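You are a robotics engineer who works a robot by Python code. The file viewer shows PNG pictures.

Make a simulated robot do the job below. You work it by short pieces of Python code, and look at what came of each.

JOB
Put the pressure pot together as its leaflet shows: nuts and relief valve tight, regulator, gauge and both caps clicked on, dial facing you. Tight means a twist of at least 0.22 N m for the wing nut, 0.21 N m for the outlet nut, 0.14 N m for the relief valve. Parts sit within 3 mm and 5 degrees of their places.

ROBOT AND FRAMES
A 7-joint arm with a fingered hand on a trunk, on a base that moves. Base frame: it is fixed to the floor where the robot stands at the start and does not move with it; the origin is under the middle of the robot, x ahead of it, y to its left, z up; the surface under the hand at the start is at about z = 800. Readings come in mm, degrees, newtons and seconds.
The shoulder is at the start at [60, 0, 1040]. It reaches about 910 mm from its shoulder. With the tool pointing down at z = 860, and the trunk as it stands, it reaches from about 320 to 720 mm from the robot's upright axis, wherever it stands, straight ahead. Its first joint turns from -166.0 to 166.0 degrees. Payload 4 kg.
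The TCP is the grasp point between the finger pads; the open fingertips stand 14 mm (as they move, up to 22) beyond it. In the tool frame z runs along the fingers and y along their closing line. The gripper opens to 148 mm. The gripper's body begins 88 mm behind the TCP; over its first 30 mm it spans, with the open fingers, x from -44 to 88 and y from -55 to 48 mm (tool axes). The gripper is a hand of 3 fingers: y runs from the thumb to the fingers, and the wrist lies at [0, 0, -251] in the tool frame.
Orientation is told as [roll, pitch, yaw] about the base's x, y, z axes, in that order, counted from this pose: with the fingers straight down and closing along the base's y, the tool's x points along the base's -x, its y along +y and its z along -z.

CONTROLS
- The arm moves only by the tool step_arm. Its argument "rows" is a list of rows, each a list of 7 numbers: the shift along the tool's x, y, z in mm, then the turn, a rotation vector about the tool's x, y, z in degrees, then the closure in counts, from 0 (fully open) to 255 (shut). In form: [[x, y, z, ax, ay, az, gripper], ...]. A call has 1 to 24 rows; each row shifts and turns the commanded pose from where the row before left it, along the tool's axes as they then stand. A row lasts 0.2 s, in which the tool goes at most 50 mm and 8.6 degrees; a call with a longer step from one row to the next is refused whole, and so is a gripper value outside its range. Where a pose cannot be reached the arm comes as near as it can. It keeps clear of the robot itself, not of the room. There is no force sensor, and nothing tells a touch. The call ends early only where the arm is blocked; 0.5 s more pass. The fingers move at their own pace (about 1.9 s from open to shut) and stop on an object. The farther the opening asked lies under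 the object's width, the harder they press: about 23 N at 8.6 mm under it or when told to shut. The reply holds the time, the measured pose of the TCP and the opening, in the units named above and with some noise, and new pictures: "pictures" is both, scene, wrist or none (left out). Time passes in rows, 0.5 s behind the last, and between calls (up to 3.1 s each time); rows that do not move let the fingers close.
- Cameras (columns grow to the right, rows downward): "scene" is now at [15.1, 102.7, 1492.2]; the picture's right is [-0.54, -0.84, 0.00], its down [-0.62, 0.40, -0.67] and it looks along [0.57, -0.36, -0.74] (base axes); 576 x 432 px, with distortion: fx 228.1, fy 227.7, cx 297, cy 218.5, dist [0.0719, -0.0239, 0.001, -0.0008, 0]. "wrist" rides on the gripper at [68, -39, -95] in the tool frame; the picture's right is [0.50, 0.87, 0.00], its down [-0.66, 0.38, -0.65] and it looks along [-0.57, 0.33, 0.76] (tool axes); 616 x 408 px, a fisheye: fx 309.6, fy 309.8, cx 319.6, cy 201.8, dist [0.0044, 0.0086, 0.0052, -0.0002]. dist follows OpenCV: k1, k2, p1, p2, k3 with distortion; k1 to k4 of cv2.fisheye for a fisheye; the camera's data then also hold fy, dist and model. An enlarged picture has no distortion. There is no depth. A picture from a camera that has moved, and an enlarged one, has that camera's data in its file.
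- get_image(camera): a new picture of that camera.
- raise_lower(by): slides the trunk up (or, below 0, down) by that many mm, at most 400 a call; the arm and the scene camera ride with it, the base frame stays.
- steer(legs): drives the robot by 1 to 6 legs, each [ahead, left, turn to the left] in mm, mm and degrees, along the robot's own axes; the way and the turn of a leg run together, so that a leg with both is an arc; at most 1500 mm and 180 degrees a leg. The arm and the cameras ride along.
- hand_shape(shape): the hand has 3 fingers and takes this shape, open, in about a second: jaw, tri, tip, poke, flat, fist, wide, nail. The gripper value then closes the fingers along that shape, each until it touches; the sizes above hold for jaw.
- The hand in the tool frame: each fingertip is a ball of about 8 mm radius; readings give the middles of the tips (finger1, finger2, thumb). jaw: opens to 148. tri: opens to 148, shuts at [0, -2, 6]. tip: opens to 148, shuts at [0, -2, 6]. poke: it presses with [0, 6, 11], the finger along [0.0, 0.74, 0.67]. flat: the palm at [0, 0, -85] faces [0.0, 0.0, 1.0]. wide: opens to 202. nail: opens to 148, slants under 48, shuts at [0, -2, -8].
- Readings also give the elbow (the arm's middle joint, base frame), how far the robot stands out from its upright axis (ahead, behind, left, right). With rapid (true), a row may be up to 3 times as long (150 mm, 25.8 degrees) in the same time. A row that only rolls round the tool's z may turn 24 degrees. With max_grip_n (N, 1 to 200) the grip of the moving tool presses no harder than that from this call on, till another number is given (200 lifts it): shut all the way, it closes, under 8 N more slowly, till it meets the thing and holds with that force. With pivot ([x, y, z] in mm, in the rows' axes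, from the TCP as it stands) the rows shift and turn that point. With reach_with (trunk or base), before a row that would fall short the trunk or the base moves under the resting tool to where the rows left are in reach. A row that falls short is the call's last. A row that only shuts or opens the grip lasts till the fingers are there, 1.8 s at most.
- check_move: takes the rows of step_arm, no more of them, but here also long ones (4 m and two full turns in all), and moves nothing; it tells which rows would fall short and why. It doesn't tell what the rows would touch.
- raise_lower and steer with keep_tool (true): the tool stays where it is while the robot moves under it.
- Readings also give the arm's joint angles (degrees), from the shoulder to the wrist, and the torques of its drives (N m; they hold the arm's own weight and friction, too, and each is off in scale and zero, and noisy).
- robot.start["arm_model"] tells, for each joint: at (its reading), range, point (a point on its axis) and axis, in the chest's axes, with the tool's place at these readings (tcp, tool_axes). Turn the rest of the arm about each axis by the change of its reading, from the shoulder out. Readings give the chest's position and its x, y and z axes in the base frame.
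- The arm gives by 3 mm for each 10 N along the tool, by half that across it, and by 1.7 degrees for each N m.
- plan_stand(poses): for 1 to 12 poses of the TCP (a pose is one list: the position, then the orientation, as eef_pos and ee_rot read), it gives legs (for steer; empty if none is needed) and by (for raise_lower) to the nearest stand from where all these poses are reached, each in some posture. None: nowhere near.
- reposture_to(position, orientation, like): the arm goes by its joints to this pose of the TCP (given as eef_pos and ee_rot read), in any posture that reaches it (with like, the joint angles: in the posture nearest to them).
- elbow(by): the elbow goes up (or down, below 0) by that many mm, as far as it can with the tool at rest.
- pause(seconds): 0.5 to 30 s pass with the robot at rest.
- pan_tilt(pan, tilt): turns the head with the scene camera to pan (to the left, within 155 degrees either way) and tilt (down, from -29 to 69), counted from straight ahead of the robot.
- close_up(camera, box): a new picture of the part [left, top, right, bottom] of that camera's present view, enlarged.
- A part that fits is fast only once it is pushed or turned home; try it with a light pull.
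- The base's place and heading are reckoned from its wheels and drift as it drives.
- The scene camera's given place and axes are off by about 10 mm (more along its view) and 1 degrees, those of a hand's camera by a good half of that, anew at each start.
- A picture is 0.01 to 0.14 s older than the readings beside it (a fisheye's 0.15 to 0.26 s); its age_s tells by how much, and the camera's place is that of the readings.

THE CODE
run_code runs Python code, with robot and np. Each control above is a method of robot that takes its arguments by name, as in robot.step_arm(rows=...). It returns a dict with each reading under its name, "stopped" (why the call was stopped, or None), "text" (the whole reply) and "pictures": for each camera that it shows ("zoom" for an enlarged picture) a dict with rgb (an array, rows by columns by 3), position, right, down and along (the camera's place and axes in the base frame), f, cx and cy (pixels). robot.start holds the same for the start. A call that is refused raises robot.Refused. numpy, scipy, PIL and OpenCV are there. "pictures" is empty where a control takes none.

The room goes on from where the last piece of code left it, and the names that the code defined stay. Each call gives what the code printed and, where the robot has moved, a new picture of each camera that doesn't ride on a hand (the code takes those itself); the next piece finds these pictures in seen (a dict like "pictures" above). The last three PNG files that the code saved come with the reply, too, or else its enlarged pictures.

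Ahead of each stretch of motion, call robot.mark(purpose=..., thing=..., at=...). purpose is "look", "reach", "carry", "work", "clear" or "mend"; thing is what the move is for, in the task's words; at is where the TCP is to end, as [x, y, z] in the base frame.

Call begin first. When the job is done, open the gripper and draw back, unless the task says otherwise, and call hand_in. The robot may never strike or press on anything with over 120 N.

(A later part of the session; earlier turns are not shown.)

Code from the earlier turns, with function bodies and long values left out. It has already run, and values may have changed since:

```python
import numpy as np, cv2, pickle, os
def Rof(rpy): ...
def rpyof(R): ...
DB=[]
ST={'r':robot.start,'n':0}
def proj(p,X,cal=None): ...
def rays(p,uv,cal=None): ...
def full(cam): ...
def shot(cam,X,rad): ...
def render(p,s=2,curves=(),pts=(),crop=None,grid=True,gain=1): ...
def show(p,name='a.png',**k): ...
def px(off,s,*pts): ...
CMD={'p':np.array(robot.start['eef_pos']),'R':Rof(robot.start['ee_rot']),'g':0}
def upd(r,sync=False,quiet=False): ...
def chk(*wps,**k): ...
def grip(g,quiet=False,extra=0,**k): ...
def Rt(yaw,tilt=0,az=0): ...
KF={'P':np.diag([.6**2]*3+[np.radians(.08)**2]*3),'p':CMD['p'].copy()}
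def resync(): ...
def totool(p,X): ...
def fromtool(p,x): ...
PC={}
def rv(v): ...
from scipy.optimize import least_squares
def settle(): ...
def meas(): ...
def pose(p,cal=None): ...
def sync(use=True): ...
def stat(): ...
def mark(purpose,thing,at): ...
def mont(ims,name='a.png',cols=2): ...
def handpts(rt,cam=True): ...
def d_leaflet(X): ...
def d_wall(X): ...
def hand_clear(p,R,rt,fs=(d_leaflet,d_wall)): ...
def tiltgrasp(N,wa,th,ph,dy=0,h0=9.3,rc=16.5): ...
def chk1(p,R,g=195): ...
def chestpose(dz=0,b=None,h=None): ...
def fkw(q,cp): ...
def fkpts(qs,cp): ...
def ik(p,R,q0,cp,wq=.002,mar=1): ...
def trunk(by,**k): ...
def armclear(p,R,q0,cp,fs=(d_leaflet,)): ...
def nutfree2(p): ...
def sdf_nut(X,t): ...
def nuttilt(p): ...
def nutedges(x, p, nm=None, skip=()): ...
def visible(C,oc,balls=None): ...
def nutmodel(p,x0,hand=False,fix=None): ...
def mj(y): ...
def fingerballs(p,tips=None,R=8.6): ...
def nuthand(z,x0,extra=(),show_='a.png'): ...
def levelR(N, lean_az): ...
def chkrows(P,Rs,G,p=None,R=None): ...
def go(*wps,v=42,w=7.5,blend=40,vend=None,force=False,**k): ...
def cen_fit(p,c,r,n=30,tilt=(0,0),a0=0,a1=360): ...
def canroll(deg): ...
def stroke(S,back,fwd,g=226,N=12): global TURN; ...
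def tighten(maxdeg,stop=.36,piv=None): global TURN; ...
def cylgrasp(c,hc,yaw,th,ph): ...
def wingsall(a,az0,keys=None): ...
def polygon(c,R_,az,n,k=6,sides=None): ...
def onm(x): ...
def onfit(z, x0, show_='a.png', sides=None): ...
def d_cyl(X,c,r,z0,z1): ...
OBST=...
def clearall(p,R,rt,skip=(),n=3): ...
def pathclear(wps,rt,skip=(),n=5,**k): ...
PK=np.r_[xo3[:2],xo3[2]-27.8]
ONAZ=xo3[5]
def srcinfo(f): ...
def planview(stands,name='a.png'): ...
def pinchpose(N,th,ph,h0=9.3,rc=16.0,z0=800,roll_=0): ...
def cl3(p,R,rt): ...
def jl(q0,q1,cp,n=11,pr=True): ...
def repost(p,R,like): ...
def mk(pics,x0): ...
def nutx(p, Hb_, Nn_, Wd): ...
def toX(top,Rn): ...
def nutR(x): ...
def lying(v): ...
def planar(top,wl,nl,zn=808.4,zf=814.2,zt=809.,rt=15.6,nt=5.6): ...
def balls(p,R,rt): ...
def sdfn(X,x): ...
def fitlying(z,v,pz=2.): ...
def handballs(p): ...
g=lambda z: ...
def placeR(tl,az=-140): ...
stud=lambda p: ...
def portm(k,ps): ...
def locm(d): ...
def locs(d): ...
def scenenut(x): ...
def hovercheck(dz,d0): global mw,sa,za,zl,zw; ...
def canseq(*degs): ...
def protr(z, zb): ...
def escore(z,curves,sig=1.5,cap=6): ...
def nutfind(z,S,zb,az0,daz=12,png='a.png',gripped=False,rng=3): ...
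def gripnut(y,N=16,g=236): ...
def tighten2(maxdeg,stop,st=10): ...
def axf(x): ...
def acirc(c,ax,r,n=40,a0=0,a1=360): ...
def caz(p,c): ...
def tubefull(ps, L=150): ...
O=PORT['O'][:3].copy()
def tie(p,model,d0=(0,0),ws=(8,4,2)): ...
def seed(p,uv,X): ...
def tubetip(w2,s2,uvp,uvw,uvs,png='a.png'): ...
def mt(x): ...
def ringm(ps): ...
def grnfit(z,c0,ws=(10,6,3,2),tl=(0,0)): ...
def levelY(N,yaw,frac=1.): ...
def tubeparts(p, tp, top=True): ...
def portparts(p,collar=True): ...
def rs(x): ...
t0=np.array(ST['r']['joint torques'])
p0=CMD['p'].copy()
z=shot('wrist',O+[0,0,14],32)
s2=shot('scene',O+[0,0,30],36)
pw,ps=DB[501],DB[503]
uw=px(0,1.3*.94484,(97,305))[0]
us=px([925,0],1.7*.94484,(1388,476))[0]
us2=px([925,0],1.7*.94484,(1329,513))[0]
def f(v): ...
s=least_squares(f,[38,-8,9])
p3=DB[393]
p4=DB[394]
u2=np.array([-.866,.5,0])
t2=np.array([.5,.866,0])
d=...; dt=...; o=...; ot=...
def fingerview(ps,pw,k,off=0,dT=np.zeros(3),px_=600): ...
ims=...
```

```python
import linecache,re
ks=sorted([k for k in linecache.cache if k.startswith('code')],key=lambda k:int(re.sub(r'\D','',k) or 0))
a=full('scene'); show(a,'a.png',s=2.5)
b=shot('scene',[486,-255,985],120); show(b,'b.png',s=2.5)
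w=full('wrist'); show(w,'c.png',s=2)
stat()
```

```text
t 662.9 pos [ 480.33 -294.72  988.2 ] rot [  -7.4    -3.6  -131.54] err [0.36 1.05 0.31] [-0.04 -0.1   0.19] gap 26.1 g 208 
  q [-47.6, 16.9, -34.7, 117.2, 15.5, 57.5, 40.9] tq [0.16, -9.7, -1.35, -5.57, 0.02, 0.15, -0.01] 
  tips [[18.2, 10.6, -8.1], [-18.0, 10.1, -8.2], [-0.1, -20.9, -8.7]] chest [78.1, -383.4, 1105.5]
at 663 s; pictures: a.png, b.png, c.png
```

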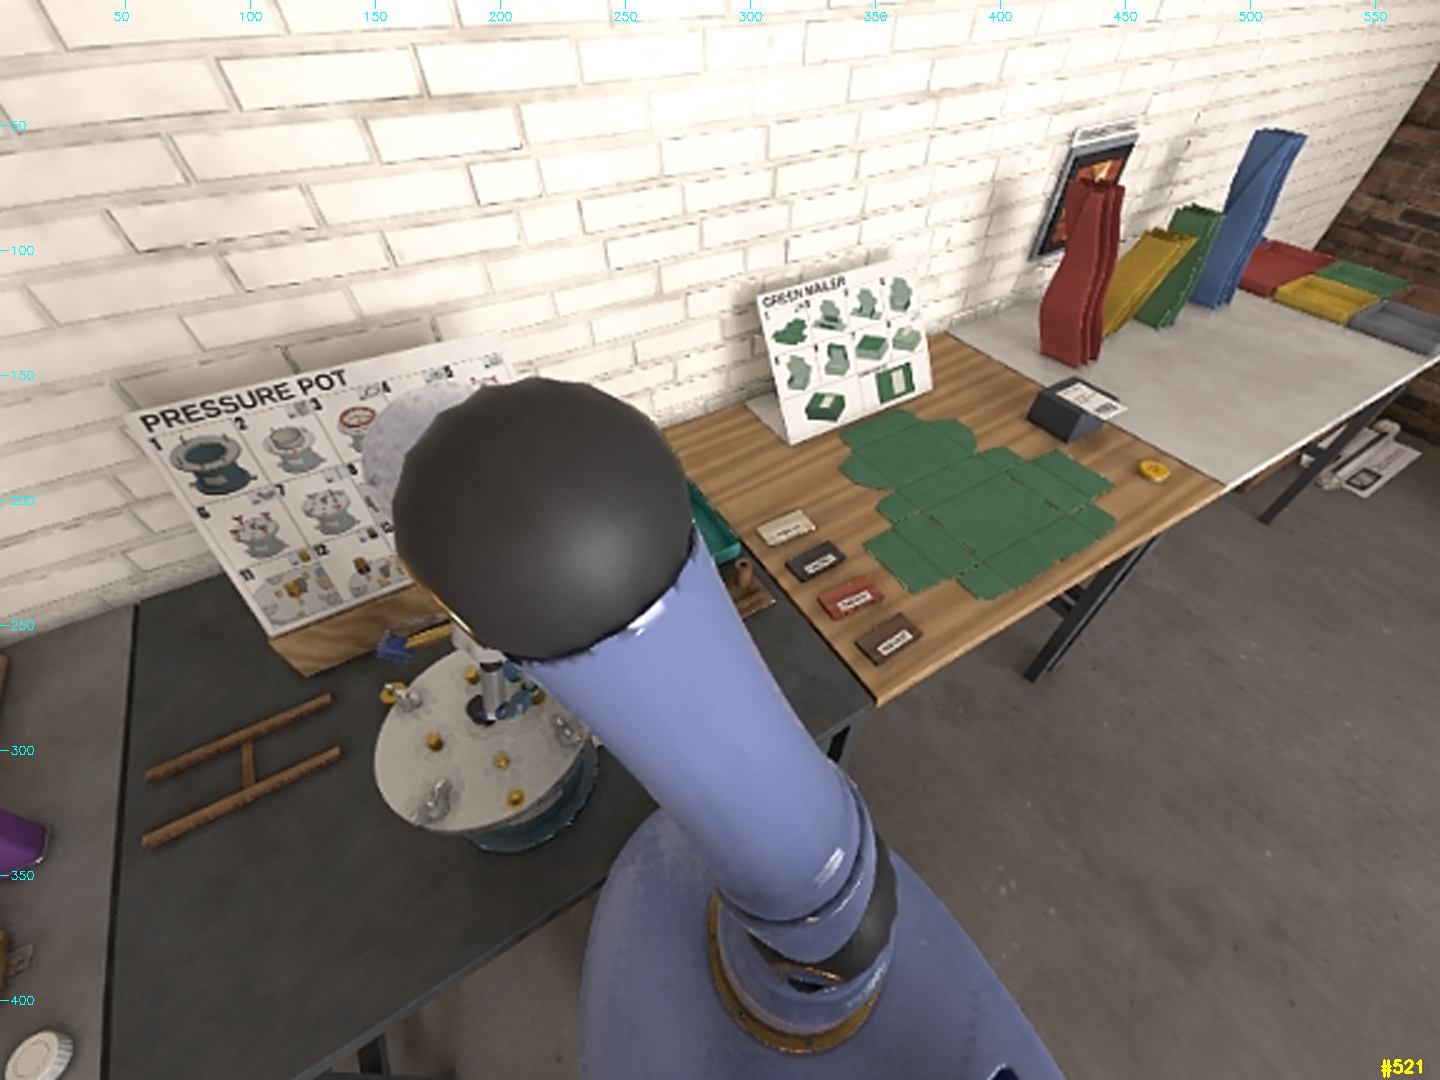

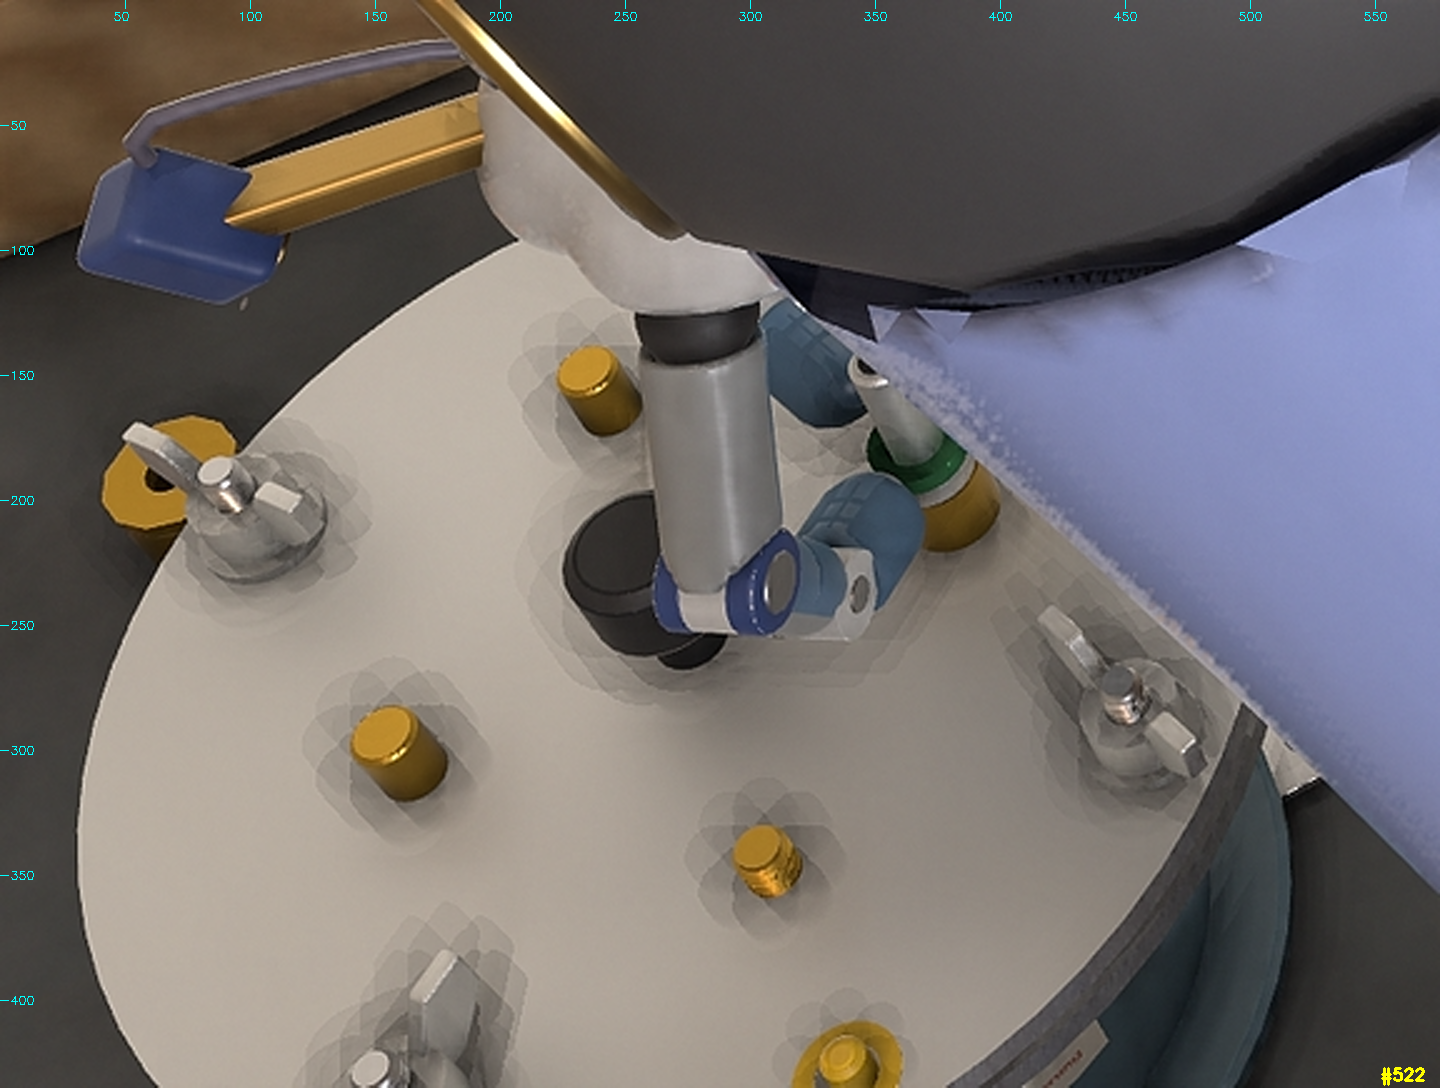

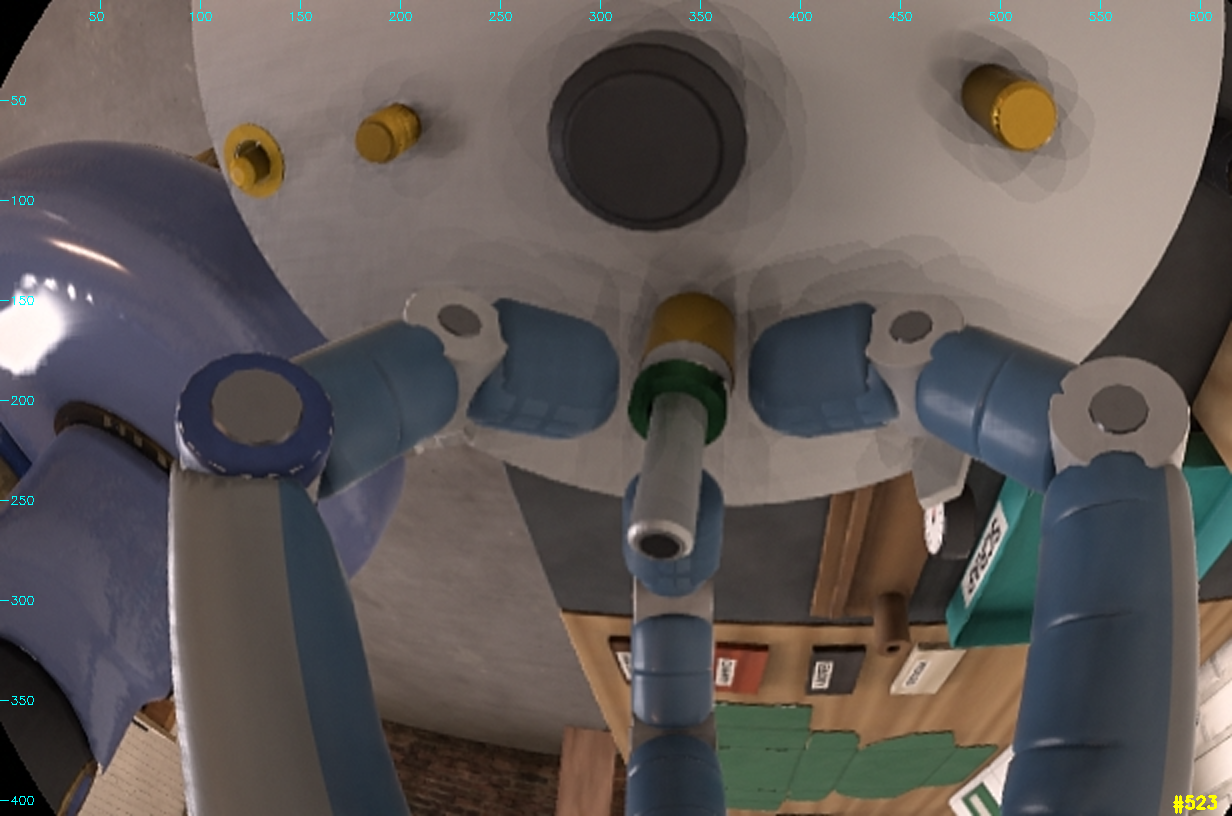

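```python
ims=[]
for n in range(0,30):
    try:
        p=DB[n]; im=cv2.resize(p['rgb'],(300,225)).copy(); cv2.putText(im,str(n),(5,20),0,.7,(255,0,0),2); ims.append(im)
    except Exception as e: print(n,e)
mont(ims,'a.png',6)
```

```text
at 663 s; pictures: a.png
```

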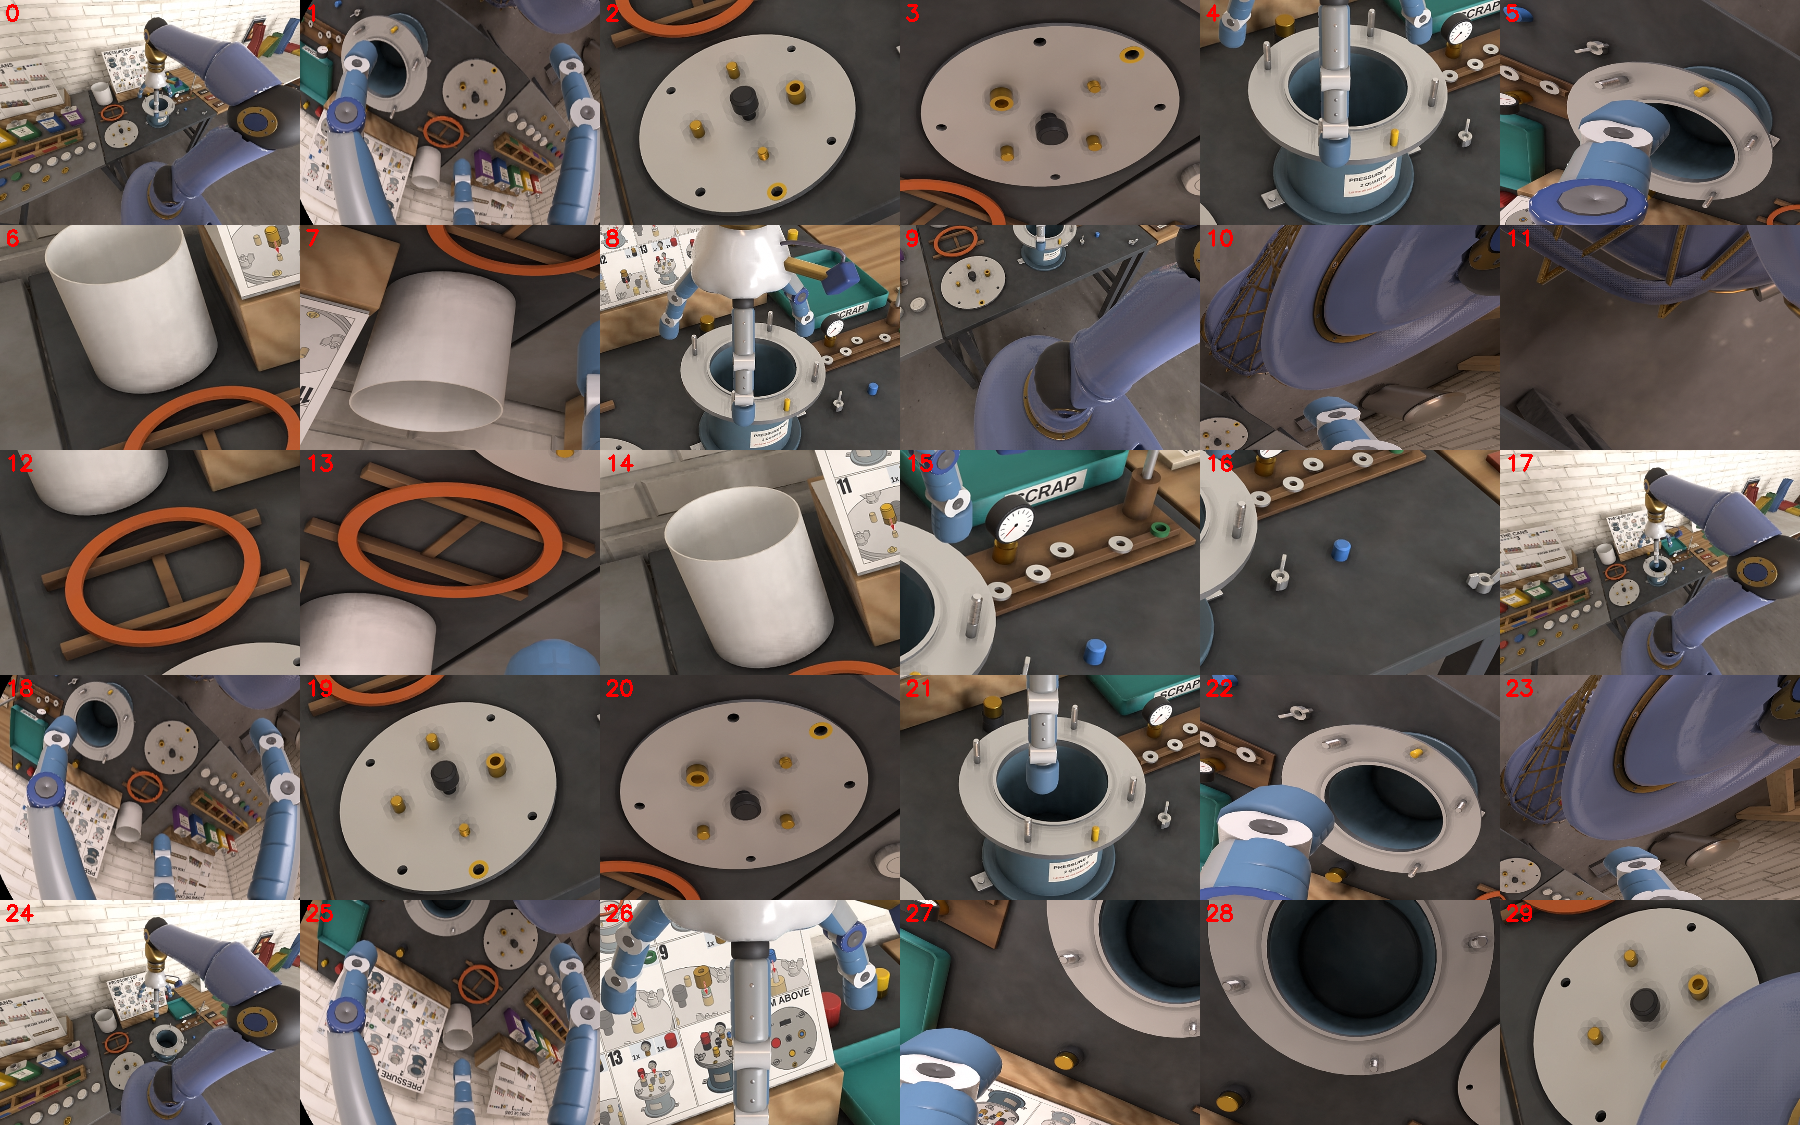

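```python
print({k:(np.round(v[0],1),v[1:]) for k,v in OBST.items()})
print(robot.start['arm_model'] if False else [ (j['at'],j['range']) for j in robot.start['arm_model']['joints']] if isinstance(robot.start['arm_model'],dict) and 'joints' in robot.start['arm_model'] else robot.start['arm_model'])
p0=CMD['p'].copy(); R0=CMD['R'].copy()
RN=Rt(249.8)
wps=[(p0+[0,0,52],R0,208),([590,-220,1045],Rt(238),208),([690,-150,1000],RN,208),([693.5,-148.6,890],RN,208)]
print(pathclear(wps,None,blend=40,skip=('O','tube')))
print(chk(*wps))
print(sorted((round(v,1),k) for k,v in clearall(np.array([693.5,-148.6,890]),RN,82).items())[:4])
print(sorted((round(v,1),k) for k,v in clearall(np.array([693.5,-148.6,828]),RN,33,skip=('onut',)).items())[:4])
print(ST['r']['elbow'])
```

```text
{'flange': (array([ 485.3, -244.5]), (111, 938, 963)), 'body': (array([ 485.5, -244.8]), (88, 800, 940)), 'foot': (array([ 485.5, -244.8]), (100, 800, 815)), 'knob': (array([ 484.7, -243.8]), (13, 963, 1002)), 'wnA': (array([ 545.7, -317.3]), (21, 963, 989.5)), 'wnB': (array([ 558. , -184.6]), (21, 963, 989.5)), 'wnC': (array([ 425.3, -172.3]), (21, 963, 989.5)), 'G': (array([ 542.2, -249.2]), (6, 963, 979.5)), 'R': (array([ 489.3, -191.9]), (5.5, 963, 980)), 'V': (array([ 429.9, -239.3]), (4, 963, 975)), 'O': (array([ 480.2, -295.6]), (9.5, 963, 981)), 'pin': (array([ 391.9, -236.1]), (3.5, 963, 975)), 'reg': (array([ 736.8, -309.3]), (15, 800, 850)), 'tube': (array([ 479.6, -295.6]), (5.2, 980, 1021)), 'holder': (array([ 574.8, -666. ]), (13.5, 800, 849)), 'gauge': (array([ 587, -503]), (23, 806, 877)), 'blue': (array([ 445.6, -491.8]), (10, 800, 825)), 'onut': (array([ 693.5, -148.6]), (16, 800, 829)), 'red': (array([ 942.6, -587.4]), (18, 800, 833)), 'relief': (array([ 949. , -681.6]), (12, 800, 836)),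 'washD': (array([ 413, -305]), (14, 960, 966)), 'wnD': (array([ 413., -305.]), (21, 963, 993.5))}
{'at': [-53.33, -23.01, -55.52, 102.84, -18.79, 90.64, -90.15], 'range': [[-164.0, 164.0], [-84.0, 118.0], [-147.0, 147.0], [2.0, 147.0], [-164.0, 164.0], [-115.0, 115.0], [-172.0, 172.0]], 'point': [[60.0, 0.0, -161.7], [60.0, 0.0, 0.2], [36.4, -31.7, 93.1], [17.0, -108.3, 318.1], [120.0, -120.3, 353.8], [339.9, -120.9, 356.3], [339.9, -120.9, 286.3]], 'axis': [[0.0, 0.0, -1.0], [-0.8021, 0.5972, 0.0], [-0.2334, -0.3135, 0.9205], [-0.001, 0.9467, 0.3222], [0.9999, -0.0028, 0.0111], [0.0028, 1.0, 0.0001], [0.0, 0.0001, -1.0]], 'slides': [False, False, False, False, False, False, False], 'tcp': [339.9, -120.9, 105.6], 'tool_axes': [[-1.0, 0.0001, 0.0], [0.0001, 1.0, 0.0001], [0.0, 0.0001, -1.0]]}
25 [(21.9, 'knob'), (23.5, 'wnA'), (29.1, 'wnD'), (31.0, 'flange'), (35.7, 'wnB')]
[(21.9, 'knob'), (23.5, 'wnA'), (29.1, 'wnD'), (31.0, 'flange'), (35.7, 'wnB')]
25 rows: every row is in reach
fingertips at the last pose, as now bent (base frame): [[694.0, -175.0, 895.0], [678.0, -143.0, 897.0], [714.0, -145.0, 901.0]]
None
[(24.5, 'leaflet'), (54.6, 'wnB'), (55.0, 'flange'), (62.1, 'reg')]
[(9.8, 'table'), (31.2, 'leaflet'), (52.1, 'flange'), (56.5, 'wnB')]
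[246.1, -318.0, 1417.1]
at 663 s; pictures: scene
```

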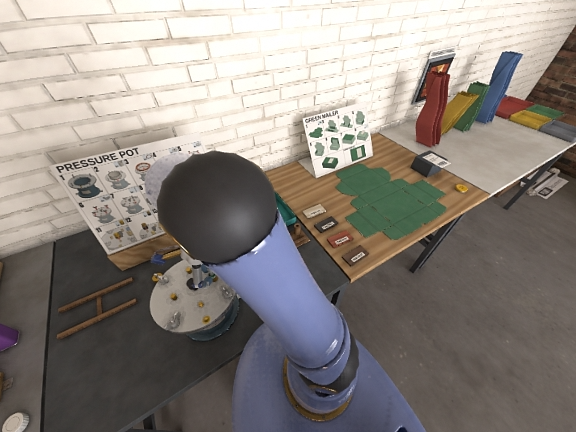

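```python
mark('reach','outlet nut',[693.5,-148.6,828])
wps=[(p0+[0,0,52],R0,208),([590,-220,1048],Rt(238),208),([686,-154,1000],RN,208),([690,-151,885],RN,208)]
go(*wps,blend=30,vend=6,quiet=True)
r=robot.hand_shape(shape='tri'); CMD['g']=0; upd(r); sync()
z=shot('wrist',PK+[0,0,15],40)
xo,Hb,Nn=onfit(z,np.r_[PK[:2],828.2,0,0,ONAZ]); print(xo)
s=shot('scene',[486,-255,985],120); show(s,'b.png',s=2)
```

```text
t 669.7 pos [ 690.04 -152.25  885.1 ] rot [ -7.5   -3.7  118.16] err [ 0.04 -1.25  0.1 ] [   9.1     5.3  -131.59] gap 139.9 g 0 
  q [-48.1, 57.2, -38.6, 74.3, 45.0, 56.3, 147.7] tq [0.13, -18.88, -4.1, -5.38, 0.06, -0.07, -0.01] 
  tips [[68.7, 39.4, 6.8], [-69.6, 40.4, 7.4], [-0.3, -80.3, 5.8]] chest [78.2, -383.3, 1105.6] 
numpy/_core/fromnumeric.py:3860: RuntimeWarning: Mean of empty slice.
  return _methods._mean(a, axis=axis, dtype=dtype,
numpy/_core/_methods.py:144: RuntimeWarning: invalid value encountered in scalar divide
  ret = ret.dtype.type(ret / rcount)
fit [ 693.5  -148.58  828.2     0.      0.     84.76] n 0 of 130 med nan px in nan
Hb [-43.48  64.07  85.78] N [-0.09 -0.13 -0.99]
[ 693.5  -148.58  828.2     0.      0.     84.76]
at 670 s; pictures: scene, a.png, b.png
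```

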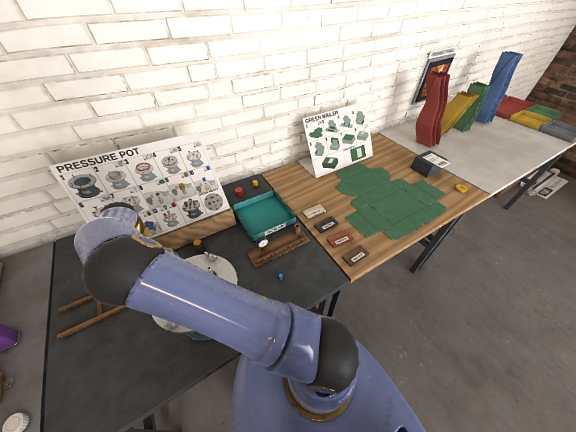

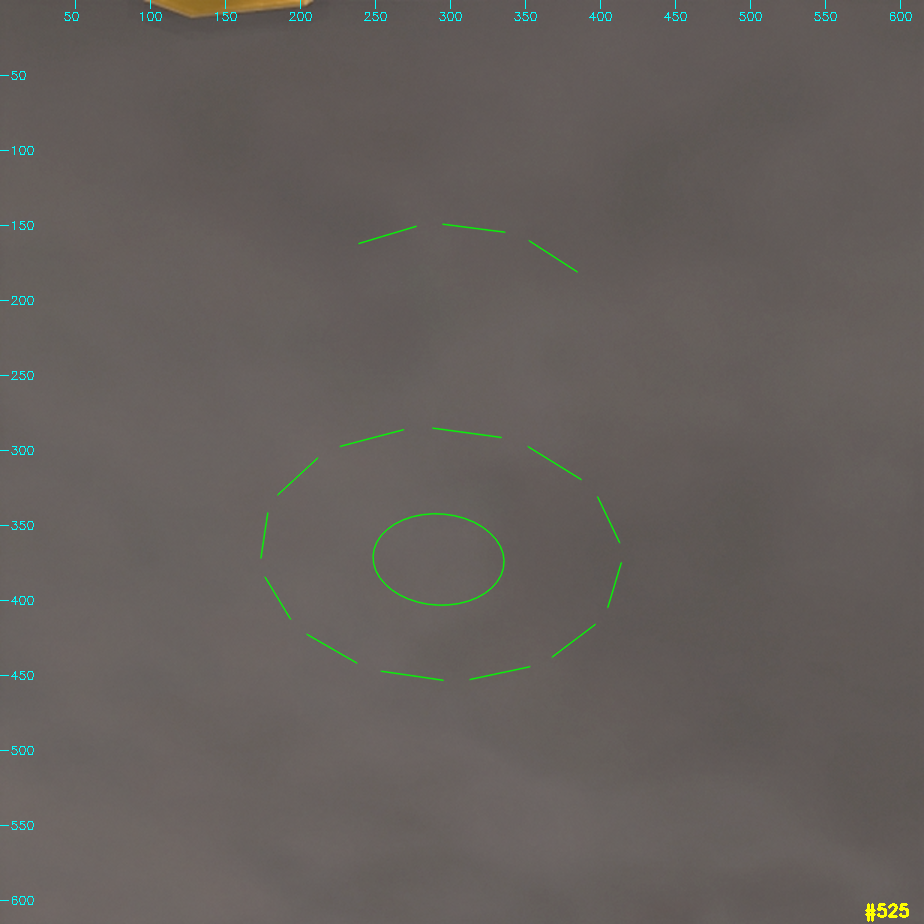

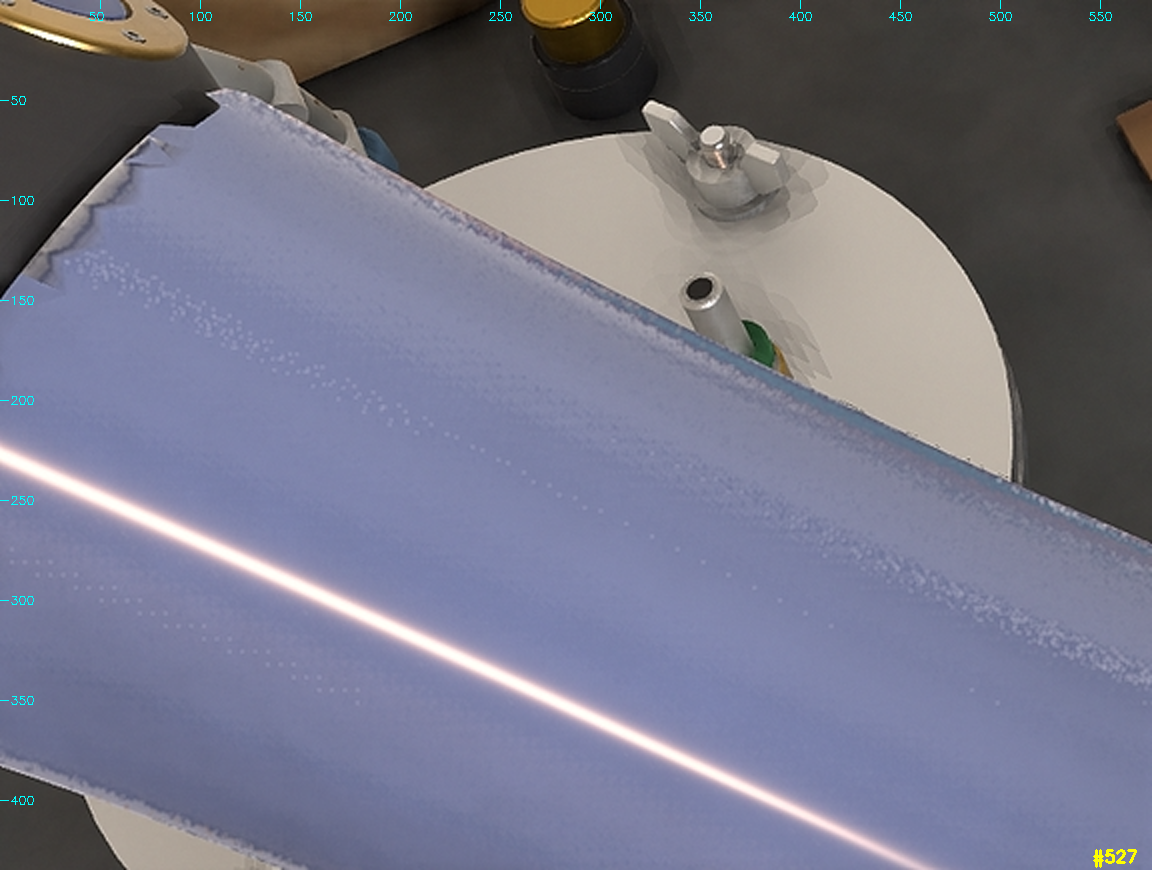

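```python
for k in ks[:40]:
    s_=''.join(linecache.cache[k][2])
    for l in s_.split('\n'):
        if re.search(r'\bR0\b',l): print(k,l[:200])
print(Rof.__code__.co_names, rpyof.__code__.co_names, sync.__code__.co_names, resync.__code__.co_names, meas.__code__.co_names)
def globs(f):
    out=set(f.__code__.co_names)
    for c in f.__code__.co_consts:
        if hasattr(c,'co_names'): out|=set(c.co_names)
    return out
import types
G_all=set()
for n_,f_ in list(globals().items()):
    if isinstance(f_,types.FunctionType) and n_ in 'plan run grip sync resync stat meas mark upd chk shot full zbox proj rays onz tri px totool fromtool show render ov circ efit pose sil seg polygon caz handpts clearall pathclear repost rep levelY levelR cylgrasp leg_to drive reloc clear shoulder basemap arcpath trunk ik fkw chestpose Rof rpyof rv Rt roll chkrows base d_leaflet d_wall twist_err tie seed'.split():
        G_all|={g for g in globs(f_) if g in globals() and not isinstance(globals()[g],(types.FunctionType,types.ModuleType))}
print(sorted(G_all))
```

```text
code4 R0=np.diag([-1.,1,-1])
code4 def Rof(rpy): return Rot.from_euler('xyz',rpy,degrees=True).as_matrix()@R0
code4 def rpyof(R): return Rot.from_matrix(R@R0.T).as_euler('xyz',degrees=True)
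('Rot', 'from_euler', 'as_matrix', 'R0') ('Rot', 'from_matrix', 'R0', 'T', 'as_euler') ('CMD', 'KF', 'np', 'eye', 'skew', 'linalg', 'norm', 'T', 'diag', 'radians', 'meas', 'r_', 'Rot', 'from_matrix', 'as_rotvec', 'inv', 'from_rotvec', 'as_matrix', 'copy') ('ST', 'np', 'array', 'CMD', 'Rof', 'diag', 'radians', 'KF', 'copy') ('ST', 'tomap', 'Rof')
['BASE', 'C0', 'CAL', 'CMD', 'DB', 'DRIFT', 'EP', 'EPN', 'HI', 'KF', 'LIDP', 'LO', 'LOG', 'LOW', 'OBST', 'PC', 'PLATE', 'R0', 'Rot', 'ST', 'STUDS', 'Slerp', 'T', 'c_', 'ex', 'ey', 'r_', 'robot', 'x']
at 670 s; pictures: none, as the robot has not moved
```

```python
for k in ks[:80]:
    s_=''.join(linecache.cache[k][2])
    for nm in ['def sync','def resync','def plan','def run','def grip','def upd','def chkrows','def mark']:
        i=s_.find(nm+'(')
        if i>=0:
            j=re.search(r'\n(?=\S)',s_[i:]); print('#',k); print(s_[i:i+(j.start() if j else 2000)])
print(CMD,KF['p'],np.round(np.sqrt(np.diag(KF['P'])),3) if 'P' in KF else KF.keys())
```

```text
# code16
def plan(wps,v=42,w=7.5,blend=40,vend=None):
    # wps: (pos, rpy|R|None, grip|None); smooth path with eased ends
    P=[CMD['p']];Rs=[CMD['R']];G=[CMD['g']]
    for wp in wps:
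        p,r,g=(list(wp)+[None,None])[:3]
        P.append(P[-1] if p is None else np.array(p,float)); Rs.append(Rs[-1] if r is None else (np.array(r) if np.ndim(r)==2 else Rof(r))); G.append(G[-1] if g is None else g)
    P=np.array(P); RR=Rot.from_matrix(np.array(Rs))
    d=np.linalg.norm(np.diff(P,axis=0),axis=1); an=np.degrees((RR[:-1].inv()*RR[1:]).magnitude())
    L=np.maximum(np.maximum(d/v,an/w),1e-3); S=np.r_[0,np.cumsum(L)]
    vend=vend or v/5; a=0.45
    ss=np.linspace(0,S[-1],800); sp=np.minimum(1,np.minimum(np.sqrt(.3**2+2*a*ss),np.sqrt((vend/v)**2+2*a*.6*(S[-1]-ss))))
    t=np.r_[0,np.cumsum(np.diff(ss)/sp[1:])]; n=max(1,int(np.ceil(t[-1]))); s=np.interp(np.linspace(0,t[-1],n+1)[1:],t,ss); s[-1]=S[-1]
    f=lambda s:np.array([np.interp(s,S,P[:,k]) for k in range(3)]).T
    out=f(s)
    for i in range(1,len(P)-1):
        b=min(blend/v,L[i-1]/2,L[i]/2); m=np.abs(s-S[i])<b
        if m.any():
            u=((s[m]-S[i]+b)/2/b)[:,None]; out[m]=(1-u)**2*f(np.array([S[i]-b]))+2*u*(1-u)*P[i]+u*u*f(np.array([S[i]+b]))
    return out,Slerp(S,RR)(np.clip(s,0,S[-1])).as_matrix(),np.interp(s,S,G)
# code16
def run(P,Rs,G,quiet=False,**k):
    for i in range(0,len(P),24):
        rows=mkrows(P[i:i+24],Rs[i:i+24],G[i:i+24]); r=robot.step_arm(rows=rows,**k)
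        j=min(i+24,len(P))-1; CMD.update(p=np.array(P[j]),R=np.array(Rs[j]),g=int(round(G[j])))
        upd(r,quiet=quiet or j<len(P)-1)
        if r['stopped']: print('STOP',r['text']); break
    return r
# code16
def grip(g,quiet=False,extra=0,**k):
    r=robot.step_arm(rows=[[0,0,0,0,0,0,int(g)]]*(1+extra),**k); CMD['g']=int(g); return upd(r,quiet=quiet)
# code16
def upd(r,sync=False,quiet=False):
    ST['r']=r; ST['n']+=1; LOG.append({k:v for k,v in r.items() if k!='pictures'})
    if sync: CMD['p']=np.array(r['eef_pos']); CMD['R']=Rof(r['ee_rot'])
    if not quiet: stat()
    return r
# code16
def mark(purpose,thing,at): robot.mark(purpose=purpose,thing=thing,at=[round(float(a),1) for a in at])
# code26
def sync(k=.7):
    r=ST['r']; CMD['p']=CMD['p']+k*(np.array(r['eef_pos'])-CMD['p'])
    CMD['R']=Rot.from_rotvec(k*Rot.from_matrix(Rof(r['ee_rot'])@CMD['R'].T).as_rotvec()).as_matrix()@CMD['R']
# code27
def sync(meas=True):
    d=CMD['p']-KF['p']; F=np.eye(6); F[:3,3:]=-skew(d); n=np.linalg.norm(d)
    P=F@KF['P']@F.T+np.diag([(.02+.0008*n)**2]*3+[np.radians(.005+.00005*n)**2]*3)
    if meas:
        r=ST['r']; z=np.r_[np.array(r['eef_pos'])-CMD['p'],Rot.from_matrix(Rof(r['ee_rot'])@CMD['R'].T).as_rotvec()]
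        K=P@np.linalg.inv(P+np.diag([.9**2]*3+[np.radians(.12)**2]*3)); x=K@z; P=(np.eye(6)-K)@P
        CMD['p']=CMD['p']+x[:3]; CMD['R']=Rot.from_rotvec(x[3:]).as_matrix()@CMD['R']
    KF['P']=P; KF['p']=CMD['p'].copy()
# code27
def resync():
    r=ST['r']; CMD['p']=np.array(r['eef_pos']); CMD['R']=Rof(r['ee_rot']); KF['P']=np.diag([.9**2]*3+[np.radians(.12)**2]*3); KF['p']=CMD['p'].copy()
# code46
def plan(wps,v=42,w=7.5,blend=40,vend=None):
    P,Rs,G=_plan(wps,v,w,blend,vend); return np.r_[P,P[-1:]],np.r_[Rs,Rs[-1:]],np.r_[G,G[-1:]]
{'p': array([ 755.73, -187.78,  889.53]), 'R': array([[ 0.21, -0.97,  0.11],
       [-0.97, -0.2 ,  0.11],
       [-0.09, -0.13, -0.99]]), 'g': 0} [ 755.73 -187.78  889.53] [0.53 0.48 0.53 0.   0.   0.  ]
at 670 s; pictures: none, as the robot has not moved
```

```python
Rreal=Rt(249.8).copy()
R0=np.diag([-1.,1,-1])
CMD['p']=np.array([690,-151,885.]); CMD['R']=Rreal; KF['p']=CMD['p'].copy(); KF['P']=np.diag([.6**2]*3+[np.radians(.12)**2]*3)
stat(); sync(); stat()
z=shot('wrist',PK+[0,0,15],40)
xo,Hb,Nn=onfit(z,np.r_[PK[:2],828.2,0,0,ONAZ]); print(xo)
print(sorted((round(v,1),k) for k,v in clearall(CMD['p'],CMD['R'],82).items())[:4], ST['r']['elbow'])
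s=shot('scene',[900,-330,1000],220); show(s,'b.png',s=2.6)
```

```text
t 669.7 pos [ 690.04 -152.25  885.1 ] rot [ -7.5   -3.7  118.16] err [ 0.04 -1.25  0.1 ] [0.06 0.03 0.08] gap 139.9 g 0 
  q [-48.1, 57.2, -38.6, 74.3, 45.0, 56.3, 147.7] tq [0.13, -18.88, -4.1, -5.38, 0.06, -0.07, -0.01] 
  tips [[68.7, 39.4, 6.8], [-69.6, 40.4, 7.4], [-0.3, -80.3, 5.8]] chest [78.2, -383.3, 1105.6] 
t 669.7 pos [ 690.04 -152.25  885.1 ] rot [ -7.5   -3.7  118.16] err [ 0.03 -0.96  0.08] [0.04 0.02 0.05] gap 139.9 g 0 
  q [-48.1, 57.2, -38.6, 74.3, 45.0, 56.3, 147.7] tq [0.13, -18.88, -4.1, -5.38, 0.06, -0.07, -0.01] 
  tips [[68.7, 39.4, 6.8], [-69.6, 40.4, 7.4], [-0.3, -80.3, 5.8]] chest [78.2, -383.3, 1105.6] 
fit [ 761.58 -197.22  962.3    91.09  -43.6    49.07] n 0 of 130 med nan px in nan
Hb [ 52.69 -74.17 -77.1 ] N [0.59 0.8  0.05]
[ 761.58 -197.22  962.3    91.09  -43.6    49.07]
[(23.9, 'leaflet'), (49.4, 'flange'), (50.5, 'wnB'), (59.7, 'reg')] [371.2, -202.6, 1265.2]
at 670 s; pictures: a.png, b.png
```

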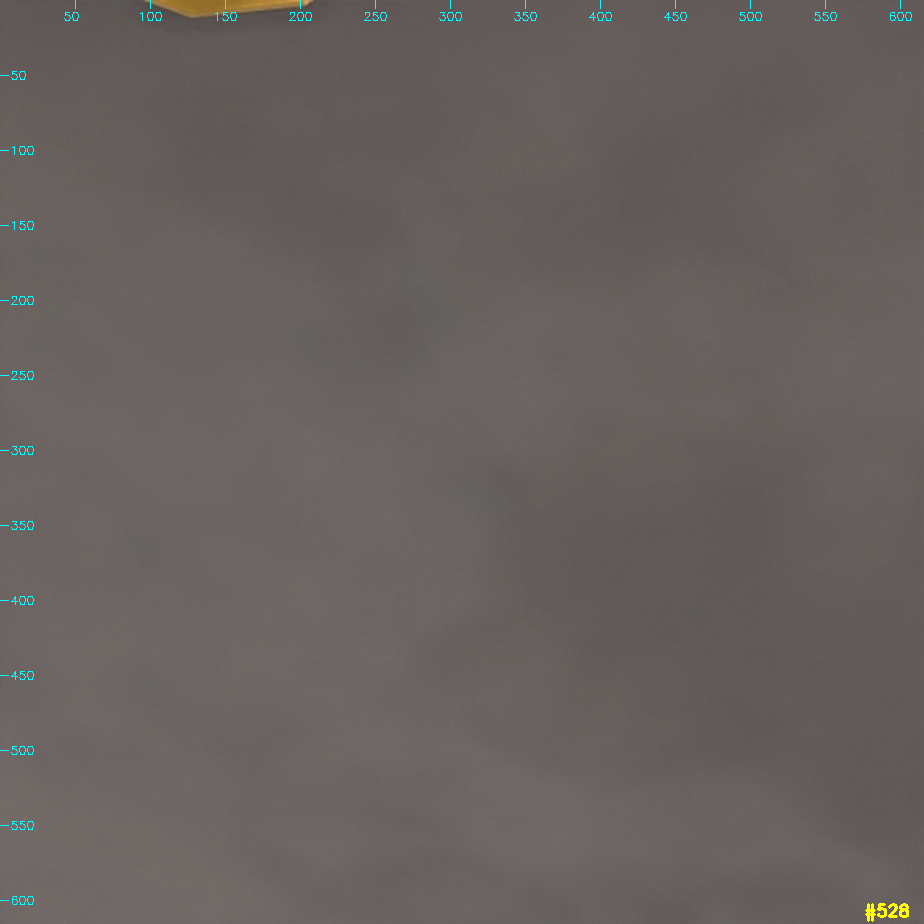

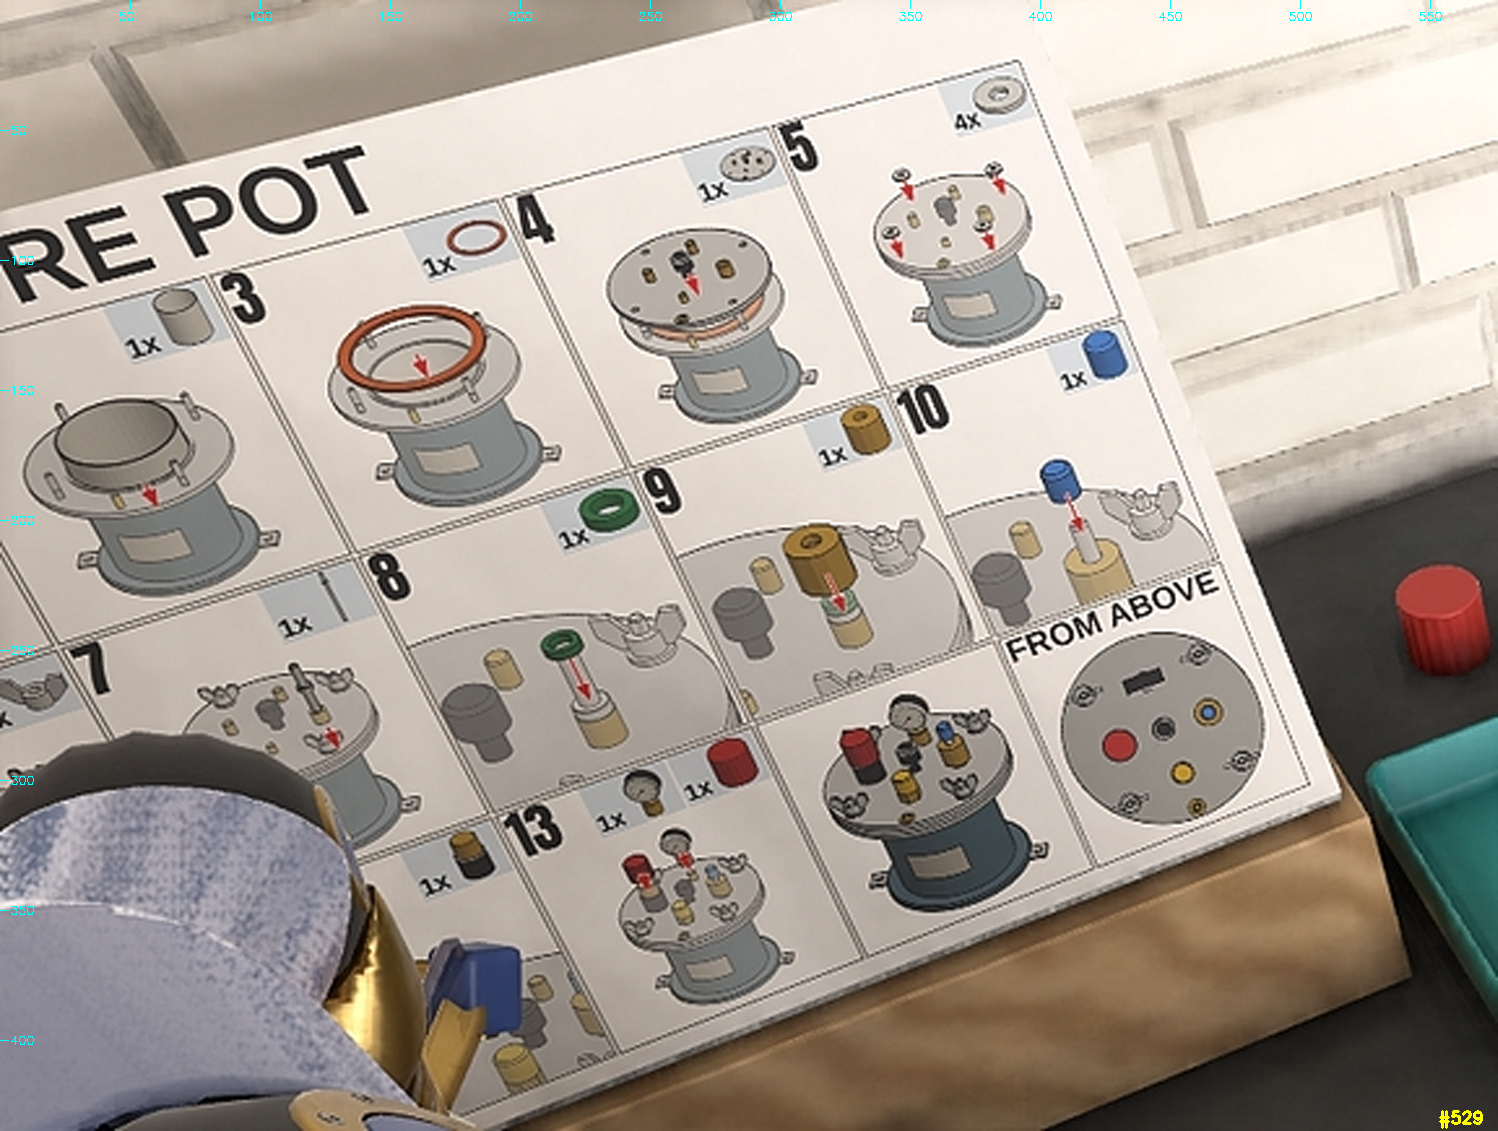

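```python
def showdef(nm):
    out=None
    for k in ks:
        s_=''.join(linecache.cache[k][2]); i=s_.rfind('def '+nm+'(')
        if i>=0 and (i==0 or s_[i-1]=='\n'):
            j=re.search(r'\n(?=\S)',s_[i:]); out='# '+k+'\n'+s_[i:i+(j.start() if j else 3000)]
    print(out)
for nm in ['base','full','shot','zbox','pose','efit','render','sil']: showdef(nm)
```

```text
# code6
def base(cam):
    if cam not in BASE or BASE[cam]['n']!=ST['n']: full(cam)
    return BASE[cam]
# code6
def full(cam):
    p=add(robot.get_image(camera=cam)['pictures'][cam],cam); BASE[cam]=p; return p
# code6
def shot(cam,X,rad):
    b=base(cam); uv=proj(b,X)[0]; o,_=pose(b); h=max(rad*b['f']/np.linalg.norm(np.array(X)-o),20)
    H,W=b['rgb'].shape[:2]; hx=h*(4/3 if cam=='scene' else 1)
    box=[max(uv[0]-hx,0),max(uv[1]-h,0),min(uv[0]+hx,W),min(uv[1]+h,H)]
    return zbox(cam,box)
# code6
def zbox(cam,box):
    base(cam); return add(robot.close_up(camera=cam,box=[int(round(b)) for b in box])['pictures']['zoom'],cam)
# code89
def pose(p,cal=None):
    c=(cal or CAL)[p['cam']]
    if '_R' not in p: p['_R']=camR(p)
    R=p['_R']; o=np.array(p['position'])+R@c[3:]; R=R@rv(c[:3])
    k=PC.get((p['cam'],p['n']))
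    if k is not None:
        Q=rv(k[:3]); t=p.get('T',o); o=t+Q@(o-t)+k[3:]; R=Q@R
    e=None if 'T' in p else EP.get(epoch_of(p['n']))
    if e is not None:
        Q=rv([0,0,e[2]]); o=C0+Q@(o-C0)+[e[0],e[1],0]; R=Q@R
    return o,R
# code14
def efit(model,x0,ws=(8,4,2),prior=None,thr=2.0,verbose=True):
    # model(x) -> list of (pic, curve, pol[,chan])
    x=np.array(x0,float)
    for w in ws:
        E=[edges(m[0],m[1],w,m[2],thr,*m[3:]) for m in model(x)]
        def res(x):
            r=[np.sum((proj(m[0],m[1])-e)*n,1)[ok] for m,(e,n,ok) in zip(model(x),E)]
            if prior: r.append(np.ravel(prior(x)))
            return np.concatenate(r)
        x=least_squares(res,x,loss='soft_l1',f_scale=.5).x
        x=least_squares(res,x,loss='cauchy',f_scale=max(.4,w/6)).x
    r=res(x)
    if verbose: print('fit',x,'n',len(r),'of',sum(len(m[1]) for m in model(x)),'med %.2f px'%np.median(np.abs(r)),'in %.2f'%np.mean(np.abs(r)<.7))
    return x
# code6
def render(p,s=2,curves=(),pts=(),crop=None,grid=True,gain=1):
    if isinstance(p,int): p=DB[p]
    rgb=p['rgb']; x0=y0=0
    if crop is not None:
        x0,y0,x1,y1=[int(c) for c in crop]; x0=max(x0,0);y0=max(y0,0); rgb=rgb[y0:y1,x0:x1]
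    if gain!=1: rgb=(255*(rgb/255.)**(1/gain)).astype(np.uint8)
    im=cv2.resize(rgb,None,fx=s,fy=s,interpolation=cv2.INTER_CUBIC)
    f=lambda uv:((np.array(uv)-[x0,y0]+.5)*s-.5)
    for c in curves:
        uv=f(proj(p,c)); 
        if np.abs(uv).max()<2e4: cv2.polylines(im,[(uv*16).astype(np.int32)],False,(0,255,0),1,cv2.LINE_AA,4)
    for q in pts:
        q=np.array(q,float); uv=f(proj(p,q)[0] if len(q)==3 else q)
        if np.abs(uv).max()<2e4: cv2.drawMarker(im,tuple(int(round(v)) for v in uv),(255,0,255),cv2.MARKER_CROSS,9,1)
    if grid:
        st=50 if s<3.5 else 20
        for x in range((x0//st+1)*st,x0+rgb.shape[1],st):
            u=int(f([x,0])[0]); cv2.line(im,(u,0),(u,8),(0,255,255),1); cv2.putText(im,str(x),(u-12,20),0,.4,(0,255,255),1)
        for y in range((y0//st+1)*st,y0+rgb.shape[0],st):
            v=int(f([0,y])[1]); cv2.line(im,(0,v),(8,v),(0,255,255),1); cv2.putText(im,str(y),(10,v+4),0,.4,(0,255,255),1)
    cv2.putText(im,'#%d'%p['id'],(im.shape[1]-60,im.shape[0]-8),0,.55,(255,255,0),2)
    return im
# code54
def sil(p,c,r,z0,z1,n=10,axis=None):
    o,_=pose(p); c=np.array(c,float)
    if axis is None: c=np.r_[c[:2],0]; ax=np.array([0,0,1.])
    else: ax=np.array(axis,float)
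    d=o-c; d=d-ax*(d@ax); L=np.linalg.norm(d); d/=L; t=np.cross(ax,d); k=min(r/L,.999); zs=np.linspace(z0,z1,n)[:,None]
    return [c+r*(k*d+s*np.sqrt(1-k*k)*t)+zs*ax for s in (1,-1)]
at 670 s; pictures: none, as the robot has not moved
```

```python
full('wrist')
z=shot('wrist',PK+[0,0,15],40)
xo,Hb,Nn=onfit(z,np.r_[PK[:2],828.2,0,0,ONAZ]); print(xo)
showdef('add')
```

```text
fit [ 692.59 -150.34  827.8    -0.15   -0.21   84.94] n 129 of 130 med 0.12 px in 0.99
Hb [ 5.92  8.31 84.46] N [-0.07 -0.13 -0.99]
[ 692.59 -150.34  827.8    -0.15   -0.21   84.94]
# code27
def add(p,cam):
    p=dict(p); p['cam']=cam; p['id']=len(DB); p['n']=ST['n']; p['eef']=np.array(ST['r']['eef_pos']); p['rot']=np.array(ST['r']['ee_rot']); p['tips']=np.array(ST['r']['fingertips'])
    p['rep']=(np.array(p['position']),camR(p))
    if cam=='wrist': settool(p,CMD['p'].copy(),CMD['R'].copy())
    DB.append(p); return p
at 670 s; pictures: a.png
```

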